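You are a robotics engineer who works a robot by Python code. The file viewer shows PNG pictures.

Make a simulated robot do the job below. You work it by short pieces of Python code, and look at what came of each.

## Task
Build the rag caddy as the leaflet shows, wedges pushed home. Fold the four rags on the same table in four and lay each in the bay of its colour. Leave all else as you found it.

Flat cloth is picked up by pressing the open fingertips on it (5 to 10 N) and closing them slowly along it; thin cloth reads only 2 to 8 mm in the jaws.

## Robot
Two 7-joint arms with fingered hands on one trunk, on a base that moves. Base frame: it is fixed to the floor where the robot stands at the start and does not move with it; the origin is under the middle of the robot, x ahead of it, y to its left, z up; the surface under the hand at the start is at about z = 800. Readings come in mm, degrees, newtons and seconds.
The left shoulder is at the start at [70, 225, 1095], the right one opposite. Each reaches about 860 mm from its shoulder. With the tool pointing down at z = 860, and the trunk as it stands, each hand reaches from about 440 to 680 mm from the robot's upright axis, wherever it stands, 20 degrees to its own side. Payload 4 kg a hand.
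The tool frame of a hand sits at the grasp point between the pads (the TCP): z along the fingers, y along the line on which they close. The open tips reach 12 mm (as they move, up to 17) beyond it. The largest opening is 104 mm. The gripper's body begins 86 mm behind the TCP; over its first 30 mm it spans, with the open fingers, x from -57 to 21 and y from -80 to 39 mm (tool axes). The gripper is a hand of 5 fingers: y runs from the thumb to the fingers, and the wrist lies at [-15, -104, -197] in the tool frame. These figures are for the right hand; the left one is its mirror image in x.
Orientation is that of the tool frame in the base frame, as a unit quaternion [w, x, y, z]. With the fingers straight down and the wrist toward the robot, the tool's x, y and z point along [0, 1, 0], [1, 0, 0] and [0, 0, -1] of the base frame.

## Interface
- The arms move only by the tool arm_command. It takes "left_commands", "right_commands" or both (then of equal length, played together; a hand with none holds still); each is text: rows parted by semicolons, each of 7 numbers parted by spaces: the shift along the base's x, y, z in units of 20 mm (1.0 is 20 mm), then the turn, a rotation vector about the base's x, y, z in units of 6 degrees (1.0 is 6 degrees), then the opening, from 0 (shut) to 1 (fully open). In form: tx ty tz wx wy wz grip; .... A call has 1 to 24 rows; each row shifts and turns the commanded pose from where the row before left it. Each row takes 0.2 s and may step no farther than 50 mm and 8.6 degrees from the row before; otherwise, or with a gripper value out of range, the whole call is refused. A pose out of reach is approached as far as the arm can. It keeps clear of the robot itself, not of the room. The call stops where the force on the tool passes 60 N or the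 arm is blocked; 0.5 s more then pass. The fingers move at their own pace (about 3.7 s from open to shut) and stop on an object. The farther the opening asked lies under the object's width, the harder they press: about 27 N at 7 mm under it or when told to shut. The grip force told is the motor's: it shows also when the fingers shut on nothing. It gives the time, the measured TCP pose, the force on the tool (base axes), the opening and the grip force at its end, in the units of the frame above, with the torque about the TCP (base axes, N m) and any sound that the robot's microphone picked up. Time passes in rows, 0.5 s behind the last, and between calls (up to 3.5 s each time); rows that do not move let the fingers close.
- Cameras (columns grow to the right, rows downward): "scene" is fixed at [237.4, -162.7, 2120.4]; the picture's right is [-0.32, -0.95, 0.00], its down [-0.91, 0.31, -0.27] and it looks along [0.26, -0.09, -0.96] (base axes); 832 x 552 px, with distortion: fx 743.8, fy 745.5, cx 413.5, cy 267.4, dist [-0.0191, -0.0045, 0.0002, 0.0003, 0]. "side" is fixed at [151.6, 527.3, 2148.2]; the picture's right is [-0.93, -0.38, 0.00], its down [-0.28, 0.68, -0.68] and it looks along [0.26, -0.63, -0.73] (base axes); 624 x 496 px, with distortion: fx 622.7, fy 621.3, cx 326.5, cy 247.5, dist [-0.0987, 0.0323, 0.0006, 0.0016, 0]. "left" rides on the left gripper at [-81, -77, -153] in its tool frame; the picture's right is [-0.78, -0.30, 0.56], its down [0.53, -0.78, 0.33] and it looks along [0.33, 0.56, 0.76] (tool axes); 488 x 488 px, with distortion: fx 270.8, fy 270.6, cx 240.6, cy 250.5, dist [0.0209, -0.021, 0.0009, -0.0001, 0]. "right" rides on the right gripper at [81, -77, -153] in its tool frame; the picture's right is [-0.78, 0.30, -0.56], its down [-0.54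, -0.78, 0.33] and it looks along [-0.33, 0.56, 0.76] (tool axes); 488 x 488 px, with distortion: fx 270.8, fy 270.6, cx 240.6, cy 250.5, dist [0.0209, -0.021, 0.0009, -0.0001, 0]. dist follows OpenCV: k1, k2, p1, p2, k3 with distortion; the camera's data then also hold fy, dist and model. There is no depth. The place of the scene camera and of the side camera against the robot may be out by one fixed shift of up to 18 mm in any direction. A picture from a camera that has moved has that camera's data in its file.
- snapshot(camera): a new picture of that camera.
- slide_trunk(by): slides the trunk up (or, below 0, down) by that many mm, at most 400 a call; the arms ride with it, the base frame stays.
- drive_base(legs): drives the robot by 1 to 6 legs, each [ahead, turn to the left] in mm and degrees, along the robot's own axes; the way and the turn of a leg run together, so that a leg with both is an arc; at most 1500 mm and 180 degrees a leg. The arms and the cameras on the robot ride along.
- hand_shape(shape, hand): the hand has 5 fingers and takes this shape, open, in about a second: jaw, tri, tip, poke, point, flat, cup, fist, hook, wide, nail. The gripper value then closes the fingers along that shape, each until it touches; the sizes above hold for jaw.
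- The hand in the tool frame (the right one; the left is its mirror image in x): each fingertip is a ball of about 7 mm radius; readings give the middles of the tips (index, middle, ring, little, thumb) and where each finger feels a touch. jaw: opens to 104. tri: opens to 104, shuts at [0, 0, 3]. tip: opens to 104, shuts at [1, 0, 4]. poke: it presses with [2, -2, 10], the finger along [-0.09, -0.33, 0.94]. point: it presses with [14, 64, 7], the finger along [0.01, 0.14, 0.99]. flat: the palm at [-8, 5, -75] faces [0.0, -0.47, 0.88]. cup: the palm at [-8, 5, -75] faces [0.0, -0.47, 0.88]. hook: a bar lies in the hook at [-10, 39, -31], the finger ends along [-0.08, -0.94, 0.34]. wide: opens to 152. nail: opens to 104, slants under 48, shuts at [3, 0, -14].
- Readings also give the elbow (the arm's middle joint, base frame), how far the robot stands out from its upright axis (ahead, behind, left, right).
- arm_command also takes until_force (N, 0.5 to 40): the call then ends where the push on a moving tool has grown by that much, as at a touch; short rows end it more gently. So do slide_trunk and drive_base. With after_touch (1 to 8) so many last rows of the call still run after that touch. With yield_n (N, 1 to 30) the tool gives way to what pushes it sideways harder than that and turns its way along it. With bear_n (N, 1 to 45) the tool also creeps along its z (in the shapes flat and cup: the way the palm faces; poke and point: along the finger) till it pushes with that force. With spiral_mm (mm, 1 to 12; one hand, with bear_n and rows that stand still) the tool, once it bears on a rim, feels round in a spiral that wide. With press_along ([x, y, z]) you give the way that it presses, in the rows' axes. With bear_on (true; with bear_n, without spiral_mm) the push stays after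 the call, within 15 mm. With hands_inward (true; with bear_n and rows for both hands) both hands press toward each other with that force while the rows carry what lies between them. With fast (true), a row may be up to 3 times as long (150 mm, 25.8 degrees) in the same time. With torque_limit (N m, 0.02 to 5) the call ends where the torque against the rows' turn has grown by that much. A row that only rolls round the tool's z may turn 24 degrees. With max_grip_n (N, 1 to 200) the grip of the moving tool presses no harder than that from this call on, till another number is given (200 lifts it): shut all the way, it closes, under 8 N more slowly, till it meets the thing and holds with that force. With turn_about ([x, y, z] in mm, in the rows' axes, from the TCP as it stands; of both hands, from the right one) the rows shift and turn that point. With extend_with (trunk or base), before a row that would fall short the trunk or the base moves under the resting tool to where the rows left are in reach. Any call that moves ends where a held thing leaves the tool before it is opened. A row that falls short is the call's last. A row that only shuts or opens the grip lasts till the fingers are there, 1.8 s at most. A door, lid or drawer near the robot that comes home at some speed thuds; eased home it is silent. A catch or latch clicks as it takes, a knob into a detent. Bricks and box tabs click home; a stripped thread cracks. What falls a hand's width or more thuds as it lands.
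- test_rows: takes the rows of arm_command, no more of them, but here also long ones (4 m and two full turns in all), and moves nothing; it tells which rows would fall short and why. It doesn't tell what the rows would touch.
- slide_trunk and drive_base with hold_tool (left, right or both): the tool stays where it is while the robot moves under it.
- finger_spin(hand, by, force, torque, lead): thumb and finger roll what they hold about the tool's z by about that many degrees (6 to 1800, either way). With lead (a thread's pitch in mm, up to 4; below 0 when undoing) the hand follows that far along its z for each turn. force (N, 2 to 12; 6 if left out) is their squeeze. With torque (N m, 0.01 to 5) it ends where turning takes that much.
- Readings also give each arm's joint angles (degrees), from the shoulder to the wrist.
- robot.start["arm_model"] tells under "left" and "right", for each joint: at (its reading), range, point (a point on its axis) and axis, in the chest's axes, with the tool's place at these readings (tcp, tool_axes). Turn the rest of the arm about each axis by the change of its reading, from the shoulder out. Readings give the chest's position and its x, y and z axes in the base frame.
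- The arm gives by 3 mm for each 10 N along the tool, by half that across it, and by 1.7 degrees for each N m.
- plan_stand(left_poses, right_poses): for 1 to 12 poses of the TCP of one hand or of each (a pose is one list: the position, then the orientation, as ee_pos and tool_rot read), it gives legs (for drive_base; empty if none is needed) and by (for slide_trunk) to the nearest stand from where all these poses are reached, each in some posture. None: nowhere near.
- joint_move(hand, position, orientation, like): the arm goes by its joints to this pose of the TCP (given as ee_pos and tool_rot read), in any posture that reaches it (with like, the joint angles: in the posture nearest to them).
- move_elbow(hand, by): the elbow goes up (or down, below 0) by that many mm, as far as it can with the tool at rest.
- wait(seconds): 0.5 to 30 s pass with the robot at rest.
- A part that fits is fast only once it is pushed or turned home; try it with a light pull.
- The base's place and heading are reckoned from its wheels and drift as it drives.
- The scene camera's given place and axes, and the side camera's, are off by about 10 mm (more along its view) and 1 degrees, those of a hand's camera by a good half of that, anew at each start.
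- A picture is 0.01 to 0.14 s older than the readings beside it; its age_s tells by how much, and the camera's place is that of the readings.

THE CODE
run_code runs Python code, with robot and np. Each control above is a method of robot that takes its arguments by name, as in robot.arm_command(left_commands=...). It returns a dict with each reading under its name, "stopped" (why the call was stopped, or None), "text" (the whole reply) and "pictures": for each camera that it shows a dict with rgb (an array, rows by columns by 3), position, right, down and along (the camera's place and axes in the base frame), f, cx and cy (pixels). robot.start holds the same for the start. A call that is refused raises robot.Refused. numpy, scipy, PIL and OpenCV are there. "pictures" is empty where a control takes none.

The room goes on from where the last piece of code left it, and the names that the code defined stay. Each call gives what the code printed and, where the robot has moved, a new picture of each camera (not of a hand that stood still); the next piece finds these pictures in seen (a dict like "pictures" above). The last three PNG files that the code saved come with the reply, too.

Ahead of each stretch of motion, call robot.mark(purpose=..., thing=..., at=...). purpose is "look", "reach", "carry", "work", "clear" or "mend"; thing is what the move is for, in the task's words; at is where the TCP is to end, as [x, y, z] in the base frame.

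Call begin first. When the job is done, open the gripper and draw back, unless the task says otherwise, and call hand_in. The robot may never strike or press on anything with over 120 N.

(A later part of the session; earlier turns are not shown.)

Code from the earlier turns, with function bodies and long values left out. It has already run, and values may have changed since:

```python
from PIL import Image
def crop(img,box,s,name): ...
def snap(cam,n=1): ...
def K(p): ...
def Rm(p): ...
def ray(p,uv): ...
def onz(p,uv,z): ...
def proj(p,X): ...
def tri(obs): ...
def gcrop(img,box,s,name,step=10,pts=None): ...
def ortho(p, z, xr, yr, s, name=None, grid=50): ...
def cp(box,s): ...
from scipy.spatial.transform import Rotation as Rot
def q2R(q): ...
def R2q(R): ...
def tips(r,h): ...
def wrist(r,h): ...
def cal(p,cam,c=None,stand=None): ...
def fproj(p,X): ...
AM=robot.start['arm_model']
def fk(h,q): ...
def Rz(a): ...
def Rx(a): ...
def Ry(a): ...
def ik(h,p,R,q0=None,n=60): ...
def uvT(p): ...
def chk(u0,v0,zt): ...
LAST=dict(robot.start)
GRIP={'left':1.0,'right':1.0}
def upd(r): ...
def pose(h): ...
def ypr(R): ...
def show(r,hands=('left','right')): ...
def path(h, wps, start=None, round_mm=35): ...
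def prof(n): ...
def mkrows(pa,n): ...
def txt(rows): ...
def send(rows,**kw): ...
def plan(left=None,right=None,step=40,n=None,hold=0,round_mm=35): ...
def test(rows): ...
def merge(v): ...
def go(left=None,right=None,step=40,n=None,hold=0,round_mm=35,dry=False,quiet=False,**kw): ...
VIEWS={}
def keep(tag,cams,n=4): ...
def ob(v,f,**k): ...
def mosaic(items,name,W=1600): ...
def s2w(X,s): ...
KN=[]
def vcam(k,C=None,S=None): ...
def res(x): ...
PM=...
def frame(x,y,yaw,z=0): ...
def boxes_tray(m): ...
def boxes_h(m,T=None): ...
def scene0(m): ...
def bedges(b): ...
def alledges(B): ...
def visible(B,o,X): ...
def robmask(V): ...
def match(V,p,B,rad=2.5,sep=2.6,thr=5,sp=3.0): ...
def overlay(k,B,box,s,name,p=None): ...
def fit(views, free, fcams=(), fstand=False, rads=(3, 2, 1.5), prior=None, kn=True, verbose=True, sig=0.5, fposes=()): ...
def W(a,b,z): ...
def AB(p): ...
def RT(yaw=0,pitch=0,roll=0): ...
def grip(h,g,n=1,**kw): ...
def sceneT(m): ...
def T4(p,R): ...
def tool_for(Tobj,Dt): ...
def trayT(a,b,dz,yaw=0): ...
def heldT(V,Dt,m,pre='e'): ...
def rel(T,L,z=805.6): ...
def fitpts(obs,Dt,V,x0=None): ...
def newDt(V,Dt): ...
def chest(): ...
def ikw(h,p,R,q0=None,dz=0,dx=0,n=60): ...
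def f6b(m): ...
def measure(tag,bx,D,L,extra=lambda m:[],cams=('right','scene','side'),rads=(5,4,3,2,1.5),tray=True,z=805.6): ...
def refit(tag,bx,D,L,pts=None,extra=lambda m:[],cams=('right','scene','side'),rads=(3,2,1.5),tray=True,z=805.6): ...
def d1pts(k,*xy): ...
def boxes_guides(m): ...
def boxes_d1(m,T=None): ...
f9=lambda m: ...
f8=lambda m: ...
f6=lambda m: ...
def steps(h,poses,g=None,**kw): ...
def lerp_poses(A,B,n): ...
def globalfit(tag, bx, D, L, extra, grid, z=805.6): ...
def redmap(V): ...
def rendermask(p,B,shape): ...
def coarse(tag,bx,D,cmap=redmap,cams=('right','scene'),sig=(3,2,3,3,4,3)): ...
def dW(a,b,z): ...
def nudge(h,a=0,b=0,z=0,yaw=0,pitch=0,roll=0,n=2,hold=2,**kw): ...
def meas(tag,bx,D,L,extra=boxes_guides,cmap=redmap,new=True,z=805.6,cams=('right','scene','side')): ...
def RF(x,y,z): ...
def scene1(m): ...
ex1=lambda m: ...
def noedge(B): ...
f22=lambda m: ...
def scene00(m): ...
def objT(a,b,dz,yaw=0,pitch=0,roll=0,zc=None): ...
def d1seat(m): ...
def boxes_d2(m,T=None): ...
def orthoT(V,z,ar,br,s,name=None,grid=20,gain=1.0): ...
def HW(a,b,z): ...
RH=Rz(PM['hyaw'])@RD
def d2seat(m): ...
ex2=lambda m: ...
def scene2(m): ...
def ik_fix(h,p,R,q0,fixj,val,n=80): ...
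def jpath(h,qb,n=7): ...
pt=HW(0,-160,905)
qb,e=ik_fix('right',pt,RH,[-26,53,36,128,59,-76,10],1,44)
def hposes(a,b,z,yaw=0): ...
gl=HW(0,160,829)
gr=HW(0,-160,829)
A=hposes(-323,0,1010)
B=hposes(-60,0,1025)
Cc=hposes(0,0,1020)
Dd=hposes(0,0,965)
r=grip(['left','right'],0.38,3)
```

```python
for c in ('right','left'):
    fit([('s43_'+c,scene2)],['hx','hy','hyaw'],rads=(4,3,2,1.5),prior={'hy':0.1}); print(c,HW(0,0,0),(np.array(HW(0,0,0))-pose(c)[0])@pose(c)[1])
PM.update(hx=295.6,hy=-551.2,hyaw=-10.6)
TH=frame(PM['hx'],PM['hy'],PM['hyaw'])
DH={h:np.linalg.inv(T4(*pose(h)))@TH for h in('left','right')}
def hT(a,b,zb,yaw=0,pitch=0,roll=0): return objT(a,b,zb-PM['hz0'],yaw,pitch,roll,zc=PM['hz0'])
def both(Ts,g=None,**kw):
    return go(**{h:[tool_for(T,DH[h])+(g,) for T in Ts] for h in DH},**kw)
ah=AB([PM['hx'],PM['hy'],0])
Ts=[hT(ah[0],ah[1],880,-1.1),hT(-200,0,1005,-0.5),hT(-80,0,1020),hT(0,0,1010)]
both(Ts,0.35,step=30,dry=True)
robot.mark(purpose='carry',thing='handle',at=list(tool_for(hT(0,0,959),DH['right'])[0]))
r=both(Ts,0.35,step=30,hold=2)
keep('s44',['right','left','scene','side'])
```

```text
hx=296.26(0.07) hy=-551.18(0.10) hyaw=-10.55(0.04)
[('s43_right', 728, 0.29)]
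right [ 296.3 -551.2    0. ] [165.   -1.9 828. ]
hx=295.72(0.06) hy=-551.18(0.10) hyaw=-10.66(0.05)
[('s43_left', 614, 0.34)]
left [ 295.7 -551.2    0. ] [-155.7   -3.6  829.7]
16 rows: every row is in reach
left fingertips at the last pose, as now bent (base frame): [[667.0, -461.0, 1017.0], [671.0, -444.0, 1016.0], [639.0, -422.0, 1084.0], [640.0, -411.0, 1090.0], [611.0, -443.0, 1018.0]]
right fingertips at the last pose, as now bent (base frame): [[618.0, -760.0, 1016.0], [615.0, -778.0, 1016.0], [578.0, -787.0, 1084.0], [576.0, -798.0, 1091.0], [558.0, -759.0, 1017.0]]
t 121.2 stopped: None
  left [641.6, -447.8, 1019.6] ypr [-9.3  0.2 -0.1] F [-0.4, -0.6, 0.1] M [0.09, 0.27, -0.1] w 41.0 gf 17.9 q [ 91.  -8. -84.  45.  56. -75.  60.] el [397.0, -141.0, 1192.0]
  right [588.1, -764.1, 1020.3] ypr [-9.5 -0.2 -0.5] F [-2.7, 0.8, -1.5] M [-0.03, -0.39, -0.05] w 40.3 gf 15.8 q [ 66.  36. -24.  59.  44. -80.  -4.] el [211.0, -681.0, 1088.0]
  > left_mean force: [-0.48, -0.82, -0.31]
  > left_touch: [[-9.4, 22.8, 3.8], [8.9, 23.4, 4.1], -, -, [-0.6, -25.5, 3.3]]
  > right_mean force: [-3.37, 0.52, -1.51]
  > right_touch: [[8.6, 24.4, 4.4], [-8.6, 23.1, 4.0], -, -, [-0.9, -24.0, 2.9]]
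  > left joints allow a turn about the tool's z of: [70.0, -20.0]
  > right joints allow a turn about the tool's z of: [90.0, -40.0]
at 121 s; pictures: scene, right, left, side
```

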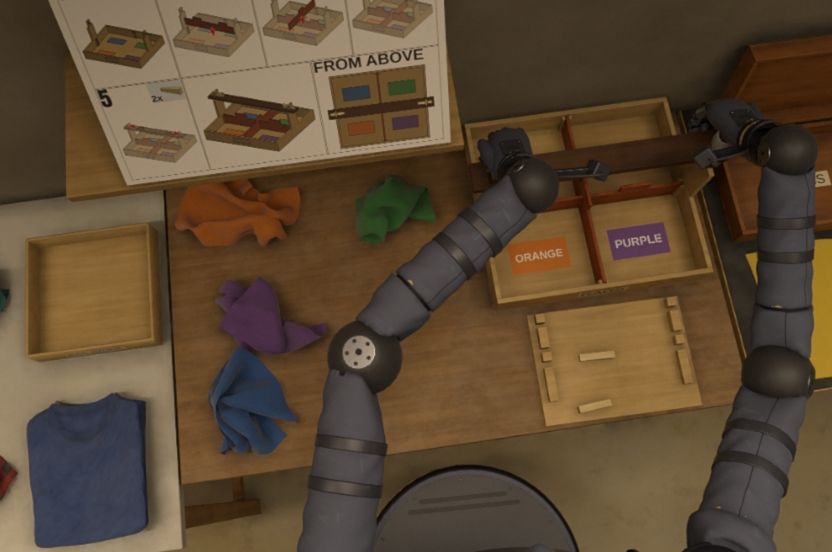

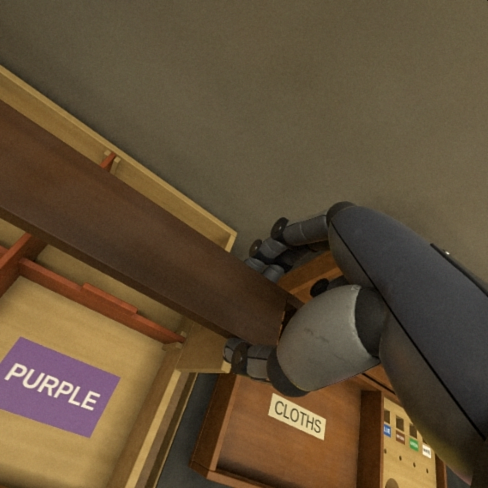

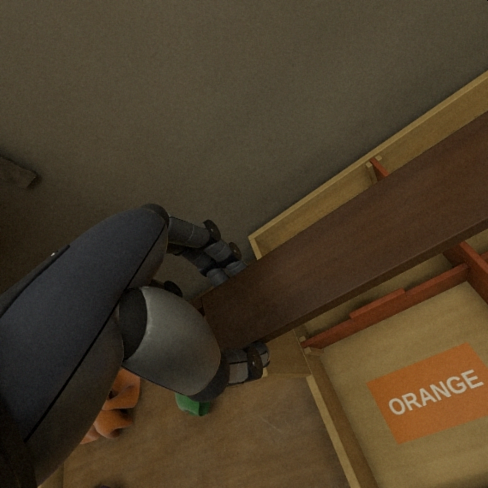

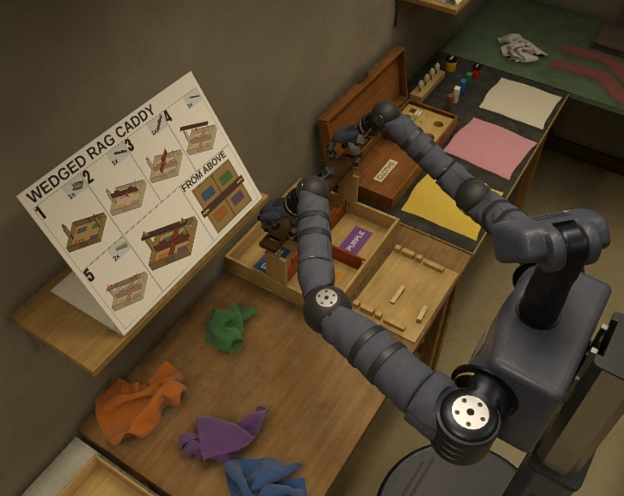

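```python
def scene1b(m):
    return boxes_tray(m)+boxes_guides(m)+d1seat(m)+boxes_h(m)
PM.update(Ha_=0.)
HK=['Qa','Qb','Qz','Qyaw','Qpitch','Qroll'];PM.update(dict(zip(HK,[0,0,1010,0,0,0])))
def hQ(m):
    C=np.eye(4);C[2,3]=-m['hz0']
    return frame(m['tx'],m['ty'],m['tyaw'])@T4([m['Qa'],m['Qb'],m['Qz']],Rz(m['Qyaw'])@Ry(m['Qpitch'])@Rx(m['Qroll']))@C
def scene3(m): return boxes_tray(m)+ex2(m)+boxes_h(m,hQ(m))
def hends(m): return [AB((hQ(m)@np.array([0,s*190.3,m['hz0'],1]))[:3]) for s in (1,-1)]
KN+=[('s42_left',tips(VIEWS['s42_left']['read'],'left')[0],(234.7,258.3),1.0),('s42_left',tips(VIEWS['s42_left']['read'],'left')[1],(217.5,268.3),1.0)]
for k in VIEWS: VIEWS[k].setdefault('stand','B')
fit([('s3_left',scene00),('s19_left',scene1b),('s42_left',scene2),('s43_left',scene2),('s42_right',scene2),('s42_scene',scene2),('s44_left',scene3),('s44_right',scene3),('s44_scene',scene3),('s44_side',scene3)],
    HK+['tx','ty','tyaw','hx','hy','hyaw','hz1','hz0','hW'],['left'],rads=(4,3,2,1.5),fposes=['s42_left','s43_left','s44_left','s19_left','s3_left','s44_right','s44_side','s44_scene','s42_right'])
print(hends(PM))
def quad(tag,f,name='a.png'):
    a=overlay(tag+'_left',f(PM),(120,60,488,488),2.1,None);b=overlay(tag+'_right',f(PM),(0,60,368,488),2.1,None)
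    c=overlay(tag+'_side',f(PM),(240,130,390,280),5,None);d=overlay(tag+'_scene',f(PM),(460,90,740,250),2.8,None)
    o=Image.new('RGB',(1560,1650));o.paste(a,(0,0));o.paste(b,(780,0));o.paste(c,(0,900));o.paste(d,(760,900));o.save(name)
quad('s44',scene3)
```

```text
Qa=0.85(0.15) Qb=-0.36(0.38) Qz=1007.67(0.33) Qyaw=-0.01(0.03) Qpitch=-1.29(0.17) Qroll=0.01(0.08) tx=614.55(0.04) ty=-605.78(0.05) tyaw=-9.50(0.02) hx=295.74(0.09) hy=-550.89(0.19) hyaw=-10.62(0.02) hz1=832.66(0.19) hz0=817.96(0.24) hW=23.74(0.03)
left 0.06 -1.07 4.27 0.77 -0.06 -0.29 sd 0.23 0.22 0.27 0.03 0.03 0.03
s42_left 0.09 -0.08 0.69 0.06 -0.01 0.02
s43_left -0.07 -0.15 0.19 0.07 -0.01 -0.01
s44_left -0.31 -0.14 -0.00 -0.06 0.04 0.01
s19_left 0.47 -0.07 -0.46 -0.01 -0.01 -0.02
s3_left 0.40 -0.04 -0.22 -0.02 0.01 -0.01
s44_right -0.23 0.15 -0.14 -0.00 -0.00 -0.01
s44_side -0.01 -0.01 -0.02 -0.00 0.00 0.01
s44_scene -0.02 0.00 -0.10 0.00 -0.00 -0.01
s42_right -0.39 0.12 -0.23 0.02 0.03 0.01
[('s3_left', 273, 0.19), ('s19_left', 300, 0.21), ('s42_left', 942, 0.16), ('s43_left', 734, 0.21), ('s42_right', 983, 0.17), ('s42_scene', 1070, 0.16), ('s44_left', 830, 0.19), ('s44_right', 843, 0.2), ('s44_scene', 785, 0.16), ('s44_side', 159, 0.18)]
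[array([   0.9,  189.9, 1007.7]), array([   0.8, -190.7, 1007.6])]
at 121 s; pictures: a.png
```

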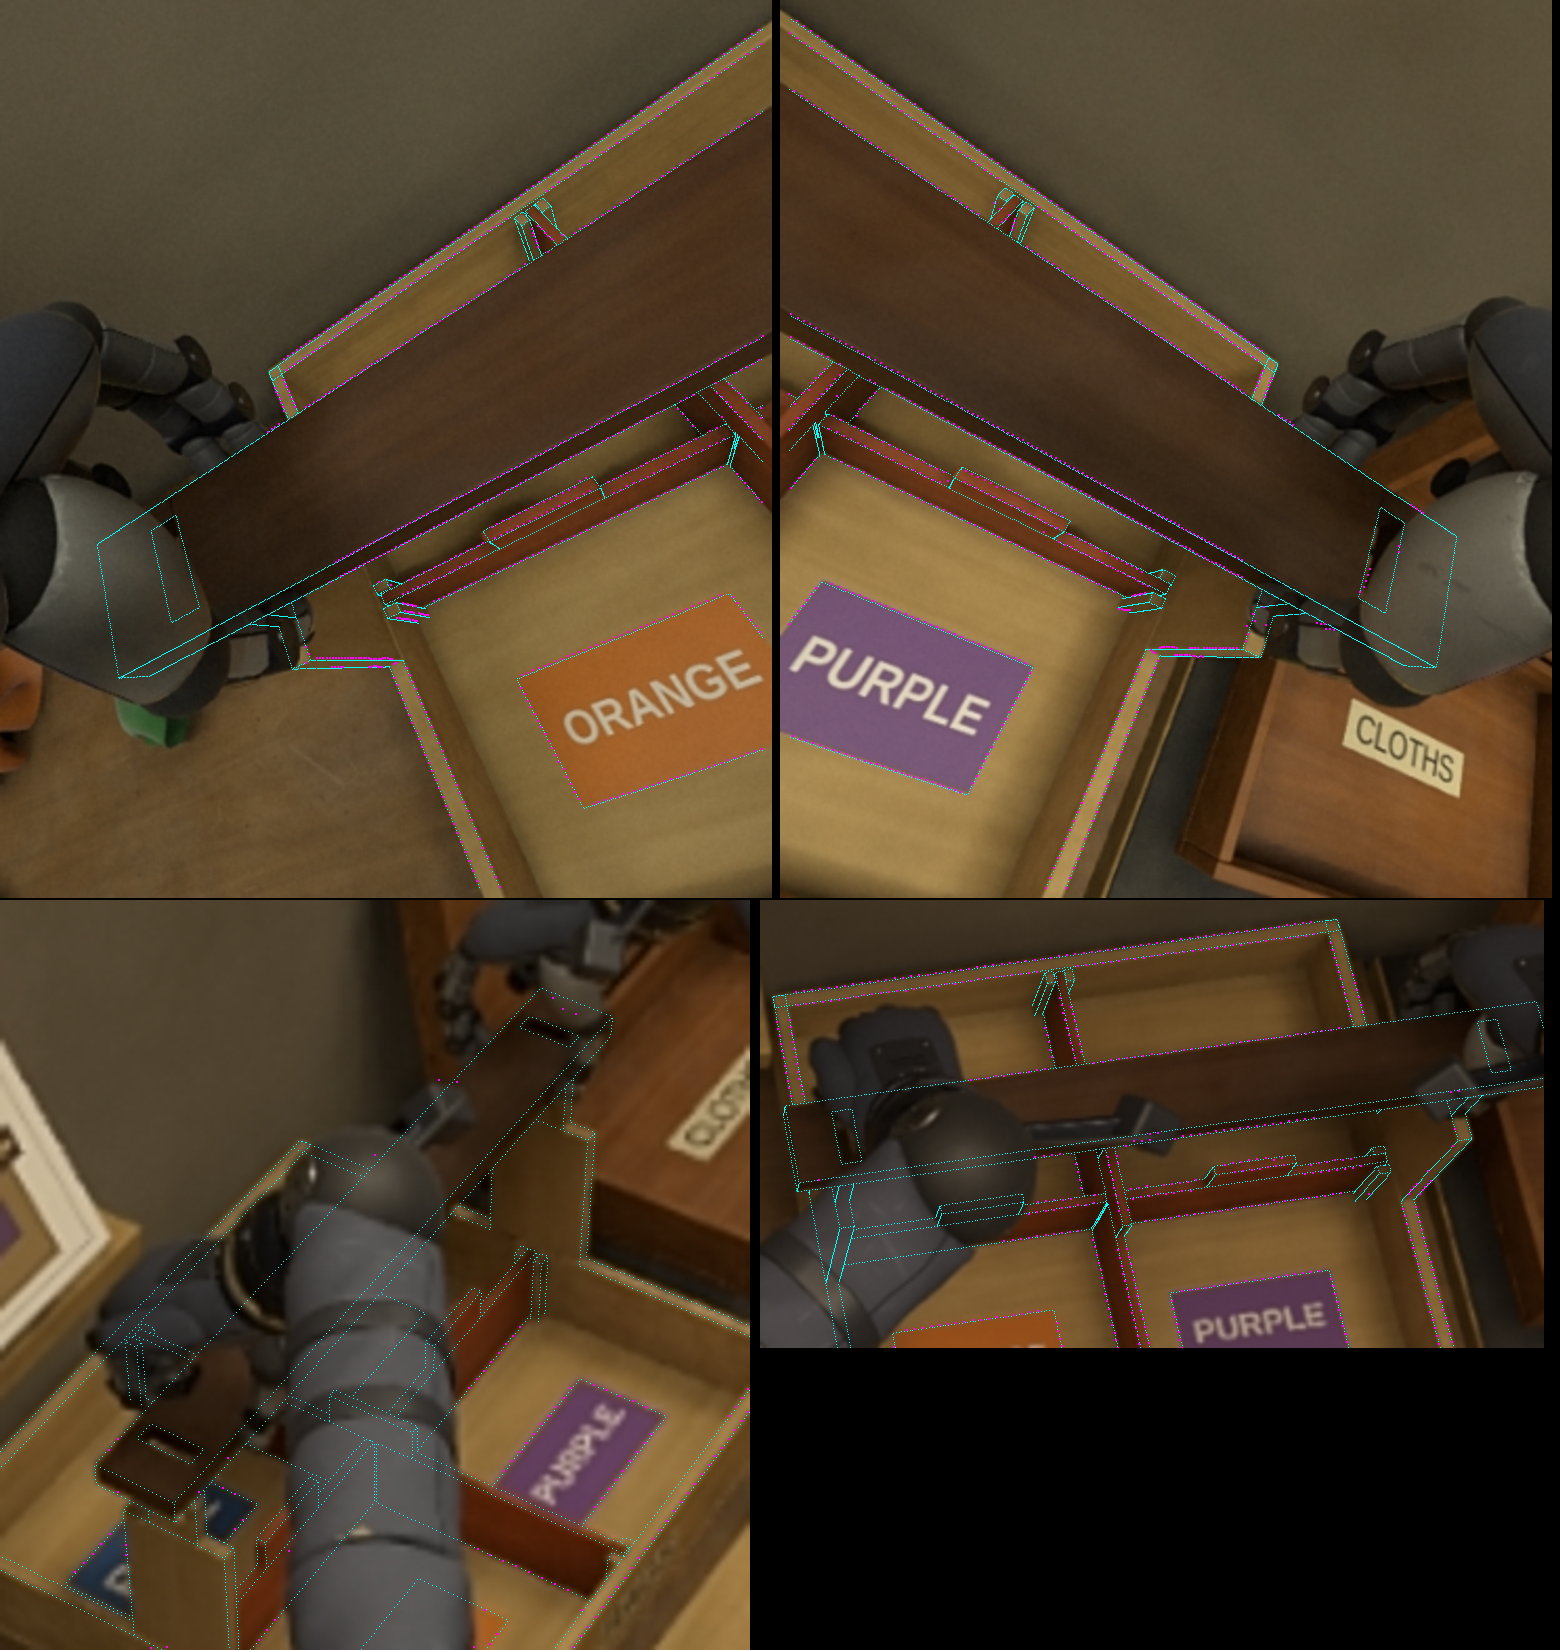

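```python
def steps2(P,g=None,**kw):
    rows={}
    for h,poses in P.items():
        p,R=pose(h);rows[h]=[]
        for p2,R2 in poses:
            rows[h].append(list((p2-p)/20)+list(np.degrees(Rot.from_matrix(R2@R.T).as_rotvec())/6)+[GRIP[h] if g is None else g]);p,R=p2,R2
    r=send(rows,**kw);show(r,list(P));return r
P={}
for h in ('left','right'):
    p,R=pose(h);p1=p+dW(-0.7,0.3,-3);P[h]=[(p1,R)]*2+lerp_poses((p1,R),(p1+[0,0,-20],R),7)
robot.mark(purpose='work',thing='handle',at=list(tool_for(hT(0,0,959),DH['right'])[0]))
r=steps2(P,until_force=6)
def meash(tag,z):
    keep(tag,['right','left','scene','side']);PM['Qz']=z
    fit([(tag+'_'+c,scene3) for c in ('left','right','scene','side')],HK+['tx','ty','tyaw'],rads=(5,4,3,2,1.5),fposes=[tag+'_'+c for c in ('left','right','scene','side')]);print(hends(PM));quad(tag,scene3)
meash('s45',(pose('left')[0][2]+pose('right')[0][2])/2-12.2)
```

```text
t 123.6 stopped: stopped in row 9 (right hand): the force on the tool changed by as much as was asked; the commanded pose now lies on the row's line, as far along as the tool got
  left [640.9, -447.8, 1000.1] ypr [-9.3  0.2 -0.1] F [-0.2, 1.0, -0.7] M [-0.18, 0.07, -0.15] w 41.0 gf 17.9 q [ 89.  -8. -85.  46.  54. -74.  61.] el [398.0, -140.0, 1181.0]
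  right [587.5, -763.8, 1000.5] ypr [-9.5 -0.1 -0.4] F [-0.8, -3.3, -2.3] M [0.54, -0.35, 0.34] w 40.3 gf 16.8 q [ 64.  36. -24.  60.  44. -78.  -4.] el [206.0, -681.0, 1078.0]
  > left_touch: [[-8.8, 23.1, 4.1], [8.9, 23.4, 4.2], -, -, [0.0, -25.3, 2.6]]
  > right_touch: [[9.5, 23.6, 4.5], [-9.3, 24.1, 4.7], -, -, [0.1, -24.5, 2.8]]
  > left joints allow a turn about the tool's z of: [70.0, -20.0]
  > right joints allow a turn about the tool's z of: [90.0, -40.0]
  > stopped in row 9 (right hand): the force on the tool changed by as much as was asked; the commanded pose now lies on the row's line, as far along as the tool got
Qa=0.37(0.09) Qb=-0.86(0.23) Qz=987.87(0.14) Qyaw=0.04(0.03) Qpitch=-1.37(0.11) Qroll=0.09(0.07) tx=614.55(0.35) ty=-605.87(0.37) tyaw=-9.50(0.03)
s45_left -0.20 -0.46 -0.05 -0.06 0.07 0.01
s45_right -0.19 0.28 -0.19 -0.01 0.01 -0.03
s45_scene 0.02 -0.03 -0.05 0.00 0.00 -0.01
s45_side -0.02 0.02 -0.07 0.00 0.00 0.00
[('s45_left', 836, 0.19), ('s45_right', 913, 0.2), ('s45_scene', 798, 0.16), ('s45_side', 174, 0.21)]
[array([  0.2, 189.4, 988.2]), array([   0.5, -191.2,  987.6])]
at 124 s; pictures: scene, right, left, side, a.png
```

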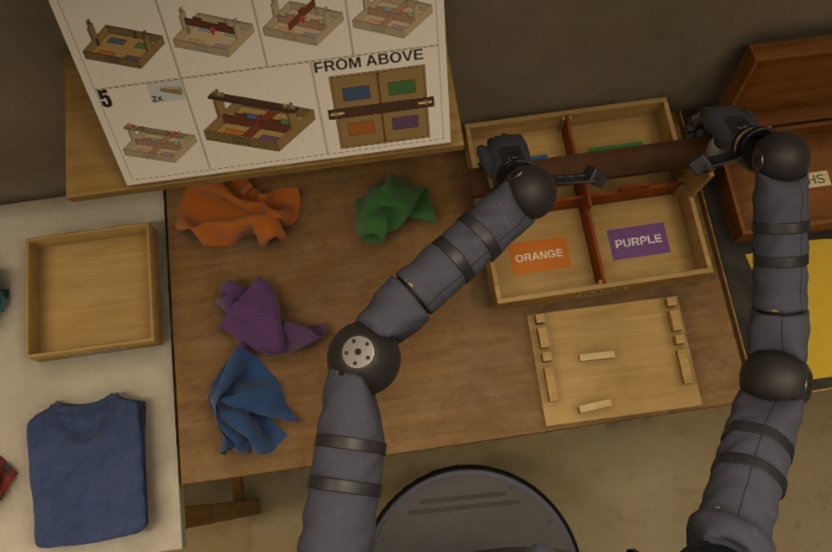

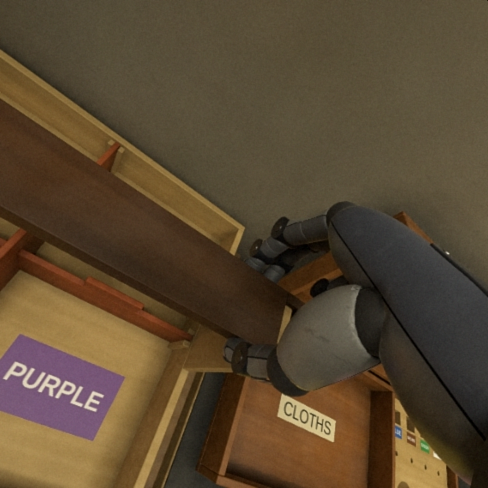

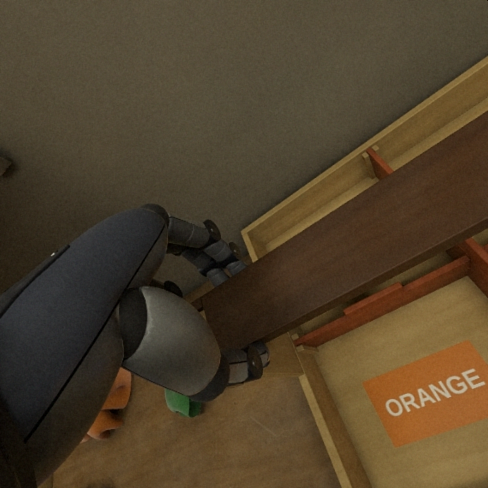

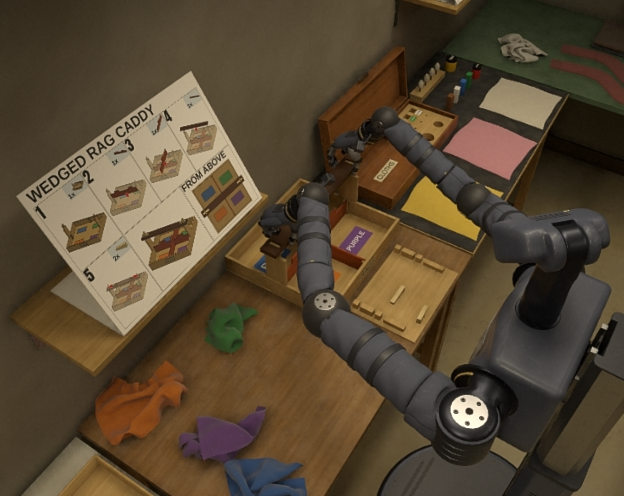

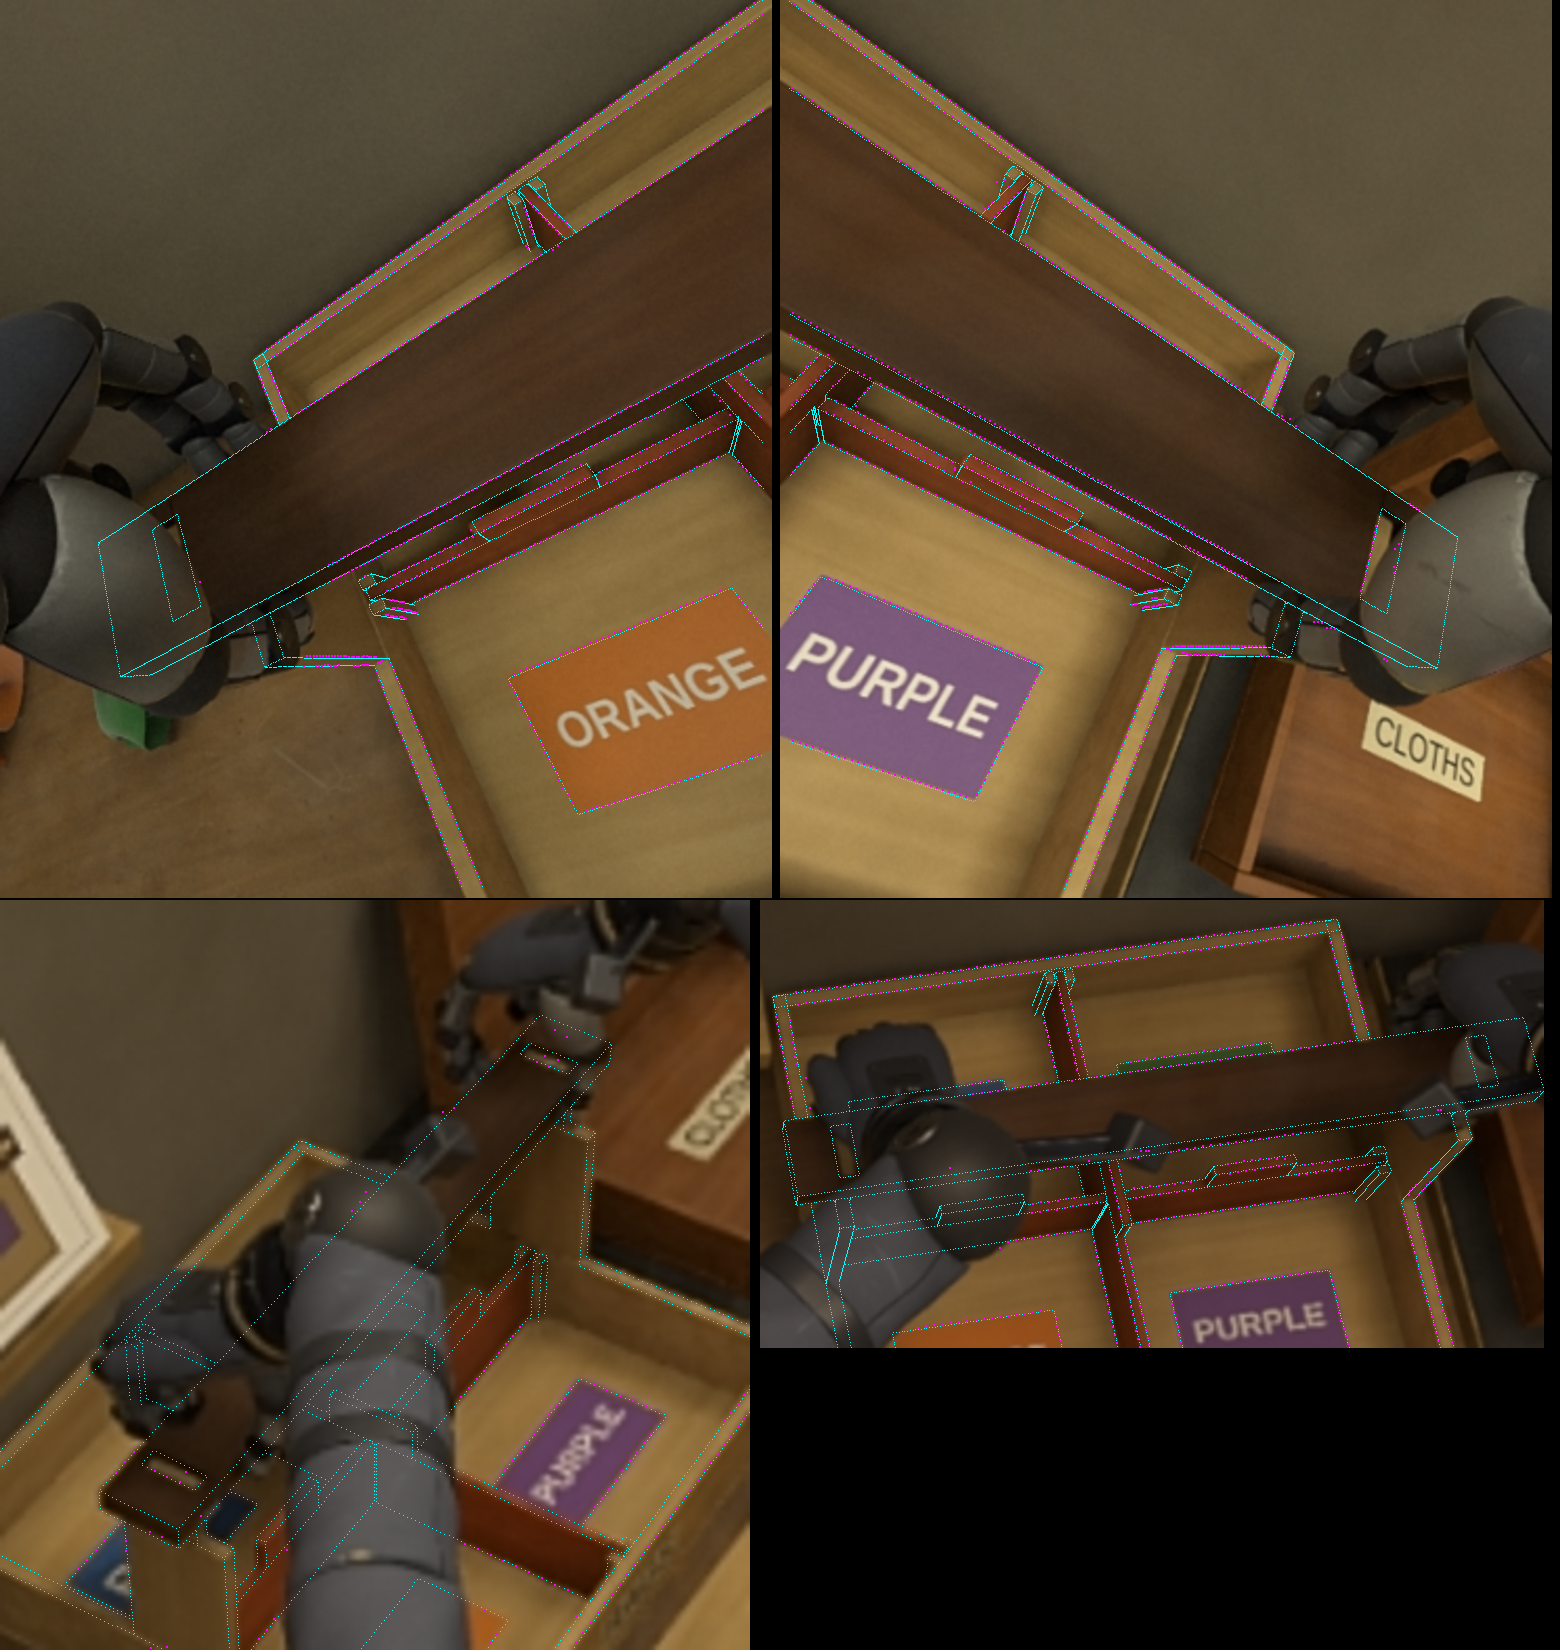

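```python
P={}
for h in ('left','right'):
    p,R=pose(h);P[h]=lerp_poses((p,R),(p+dW(-0.3,0.6,-33),R),9)
r=steps2(P,until_force=10)
meash('s46',(pose('left')[0][2]+pose('right')[0][2])/2-12.2)
```

```text
t 125.8 stopped: None
  left [641.0, -447.0, 971.3] ypr [-9.5 -0.2  0.1] F [2.5, -0.2, 7.9] M [0.26, 0.21, -0.11] w 40.3 gf 15.3 q [ 86.  -8. -86.  46.  52. -72.  62.] el [398.0, -139.0, 1164.0]
  right [587.1, -762.9, 972.0] ypr [-9.4 -0.5 -0.6] F [0.6, -2.3, 5.3] M [-0.07, -0.17, 0.2] w 40.7 gf 16.5 q [ 60.  36. -23.  60.  43. -75.  -4.] el [199.0, -679.0, 1063.0]
  > left_touch: [[-9.1, 24.6, 4.4], [8.7, 24.8, 4.0], [28.6, 10.9, -32.6], -, [-0.2, -23.9, 3.0]]
  > right_touch: [[8.7, 23.8, 4.0], [-9.1, 23.8, 3.6], [-29.3, 11.5, -33.5], -, [0.4, -24.3, 2.3]]
  > left joints allow a turn about the tool's z of: [70.0, -20.0]
  > right joints allow a turn about the tool's z of: [90.0, -40.0]
Qa=0.45(0.11) Qb=0.22(0.38) Qz=959.47(0.17) Qyaw=-0.02(0.04) Qpitch=-1.30(0.13) Qroll=-0.00(0.07) tx=614.11(0.34) ty=-605.75(0.36) tyaw=-9.53(0.03)
s46_left -0.27 -0.36 -0.33 -0.05 0.09 0.00
s46_right -0.13 0.18 -0.16 -0.03 0.01 -0.04
s46_scene -0.00 -0.12 -0.05 -0.00 0.01 -0.02
s46_side -0.02 0.01 -0.04 0.00 0.00 -0.00
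[('s46_left', 845, 0.2), ('s46_right', 881, 0.2), ('s46_scene', 752, 0.16), ('s46_side', 162, 0.18)]
[array([  0.5, 190.5, 959.5]), array([   0.4, -190.1,  959.5])]
at 126 s; pictures: scene, right, left, side, a.png
```

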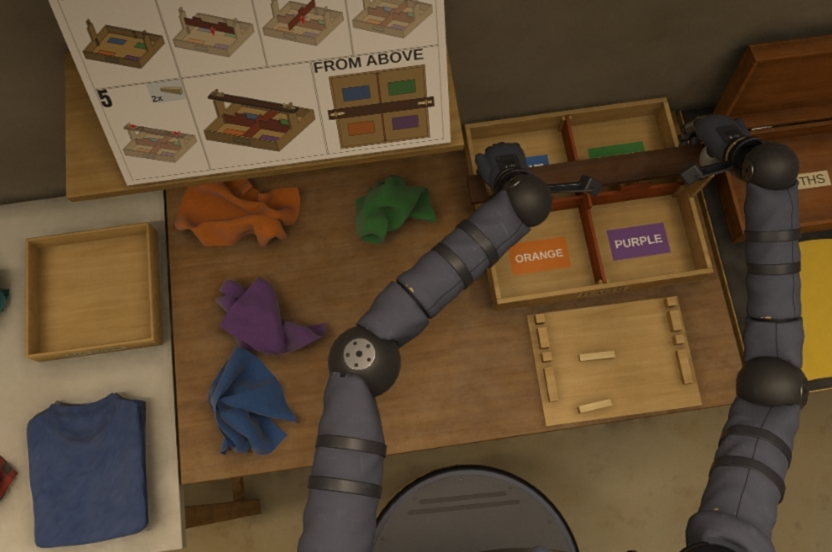

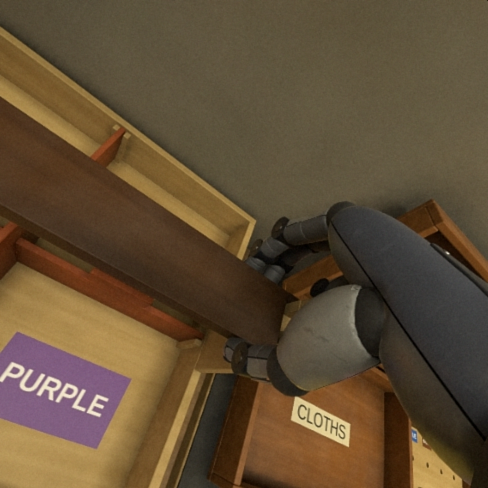

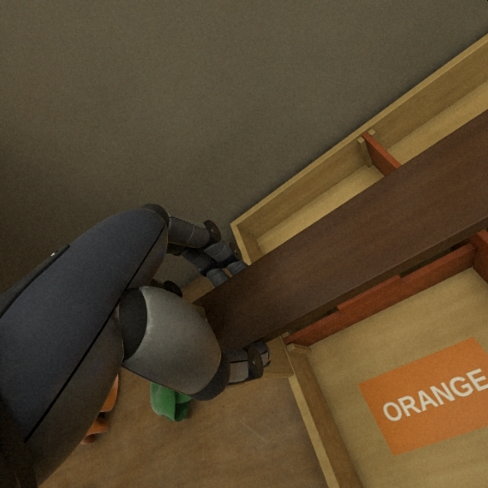

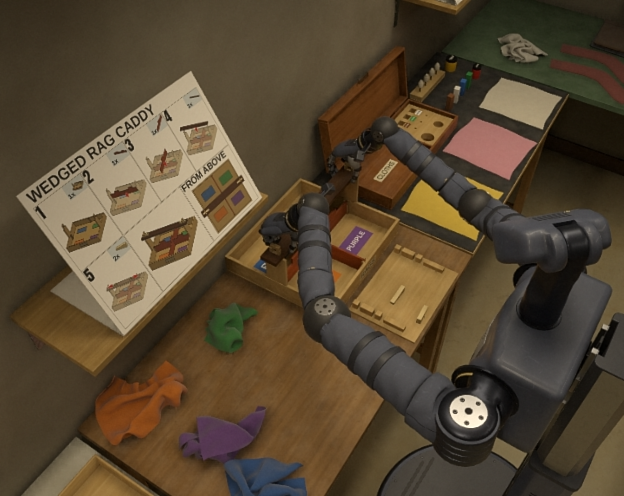

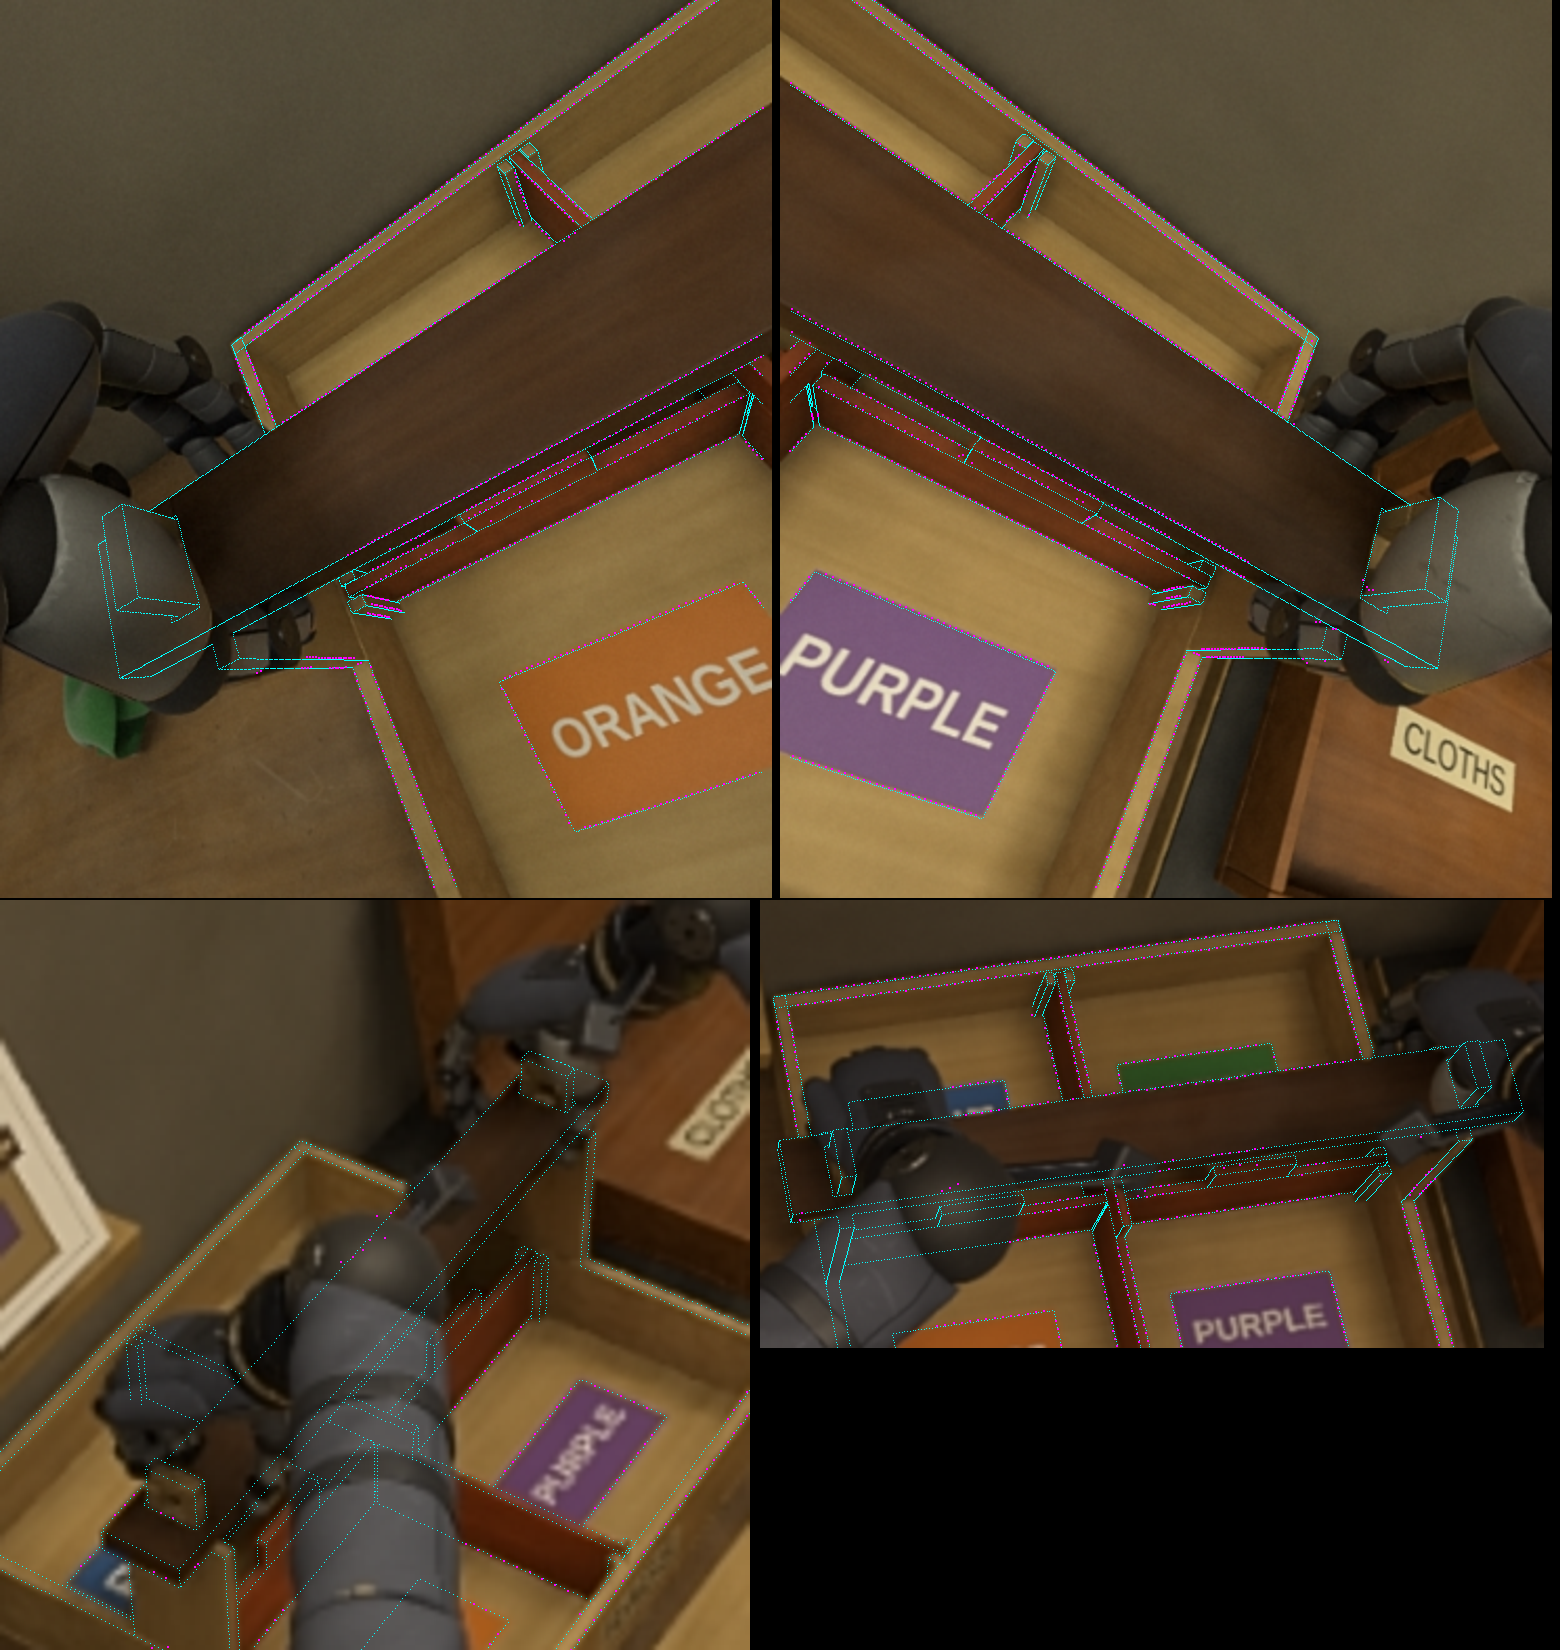

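```python
_bedges=bedges;_visible=visible
def wcorners(b):
    T,a,bb,z,kind=b  # z=(z0, top at bb[0], top at bb[1])
    C=np.array([[(x,bb[j],z[0]),(x,bb[j],z[1+j])] for x in a for j in (0,1)],float).reshape(2,2,2,3)
    return C@T[:3,:3].T+T[:3,3]
def bedges(b):
    if b[4]=='hole':
        T,a,bb,z,_=b;y=bb[0];E=np.array([[(a[0],y,z[0]),(a[1],y,z[0])],[(a[0],y,z[1]),(a[1],y,z[1])],[(a[0],y,z[0]),(a[0],y,z[1])],[(a[1],y,z[0]),(a[1],y,z[1])]],float)
        return E@T[:3,:3].T+T[:3,3]
    if b[4]!='wedge': return _bedges(b)
    C=wcorners(b);E=[]
    for i in (0,1):
        for j in (0,1): E+=[[C[0,i,j],C[1,i,j]],[C[i,0,j],C[i,1,j]],[C[i,j,0],C[i,j,1]]]
    return np.array(E)
def visible(B,o,X):
    vis=_visible([b for b in B if b[4] not in('wedge','hole')],o,X)
    for T,a,bb,z,kind in B:
        if kind!='wedge': continue
        ol=(o-T[:3,3])@T[:3,:3];d=(X-o)@T[:3,:3];k=(z[2]-z[1])/(bb[1]-bb[0])
        N=np.array([(1,0,0),(-1,0,0),(0,1,0),(0,-1,0),(0,0,-1),(0,-k,1)],float);c=np.array([a[1],-a[0],bb[1],-bb[0],-z[0],z[1]-k*bb[0]])-0.12
        num=c-N@ol;den=d@N.T;den=np.where(np.abs(den)<1e-9,1e-9,den);t=num/den
        tn=np.where(den<0,t,-np.inf).max(1);tf=np.where(den>0,t,np.inf).min(1);vis&=~((tn<tf)&(tn<1)&(tf>0))
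    return vis
def wedge(m,T):  # local +y is the thin end; origin under the middle
    return [(T,[-m['wW'],m['wW']],[-m['wL'],m['wL']],(0,m['wh1'],m['wh0']),'wedge')]
pA=W(-285,32,0);pB=W(-369,54.5,0)
PM.update(wW=6,wL=30,wh0=6,wh1=14,wz=805.5,Ax=pA[0],Ay=pA[1],Ayaw=PM['tyaw']-1.5,Bx=pB[0],By=pB[1],Byaw=PM['tyaw']+185.5)
def wA(m): return wedge(m,frame(m['Ax'],m['Ay'],m['Ayaw'],m['wz']))
def wB(m): return wedge(m,frame(m['Bx'],m['By'],m['Byaw'],m['wz']))
def sw(m): return wA(m)+wB(m)
def swh(m): return sw(m)+[boxes_h(m)[0]]
def swhd(m): return swh(m)+boxes_d2(m)
WV=[('s46_scene',sw),('s46_side',sw),('s42_left',swh),('s43_left',swh),('s21_right',swh),('s20_right',swh),('s42_right',swh)]
fit(WV,['wW','wL','wh0','wh1','wz','Ax','Ay','Ayaw','Bx','By','Byaw'],rads=(5,4,3,2,1.5),fposes=[k for k,f in WV[2:]],prior={'wz':2})
def show_over(items,name):
    ims=[overlay(k,f(PM),box,s,None) for k,f,box,s in items];x=y=h=0;pos=[]
    for im in ims:
        if x+im.width>1600: x=0;y+=h;h=0
        pos.append((x,y));x+=im.width;h=max(h,im.height)
    o=Image.new('RGB',(1600,y+h))
    for im,p in zip(ims,pos): o.paste(im,p)
    o.save(name)
show_over([('s43_left',swh,(330,100,488,360),3.6),('s21_right',swh,(0,280,230,488),4.4),('s20_right',swh,(0,300,190,470),4),('s46_side',sw,(380,275,440,335),11)],'a.png')
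mosaic([(np.clip(VIEWS[k]['rgb']*1.5,0,255).astype(np.uint8),b,9) for k,b in [('s40_right',(350,45,430,125)),('s36_right',(320,70,400,150)),('s24_right',(300,95,380,175)),('s4_right',(420,140,488,220))]],'b.png')
```

```text
wW=5.82(0.03) wL=34.67(0.82) wh0=8.27(0.44) wh1=20.62(0.40) wz=803.22(0.35) Ax=340.06(0.16) Ay=-523.24(0.82) Ayaw=-12.88(0.18) Bx=259.09(0.08) By=-488.54(0.80) Byaw=175.27(0.07)
s42_left -0.06 -0.33 0.51 0.01 -0.00 0.02
s43_left 0.10 -0.13 0.55 0.03 -0.03 -0.06
s21_right -0.12 0.29 1.45 -0.04 -0.01 0.00
s20_right -0.37 0.43 1.41 0.01 0.05 -0.06
s42_right 0.02 0.09 -0.09 -0.02 -0.03 0.01
[('s46_scene', 24, 0.12), ('s46_side', 13, 0.11), ('s42_left', 302, 0.1), ('s43_left', 290, 0.14), ('s21_right', 399, 0.21), ('s20_right', 344, 0.23), ('s42_right', 338, 0.14)]
at 126 s; pictures: a.png, b.png
```

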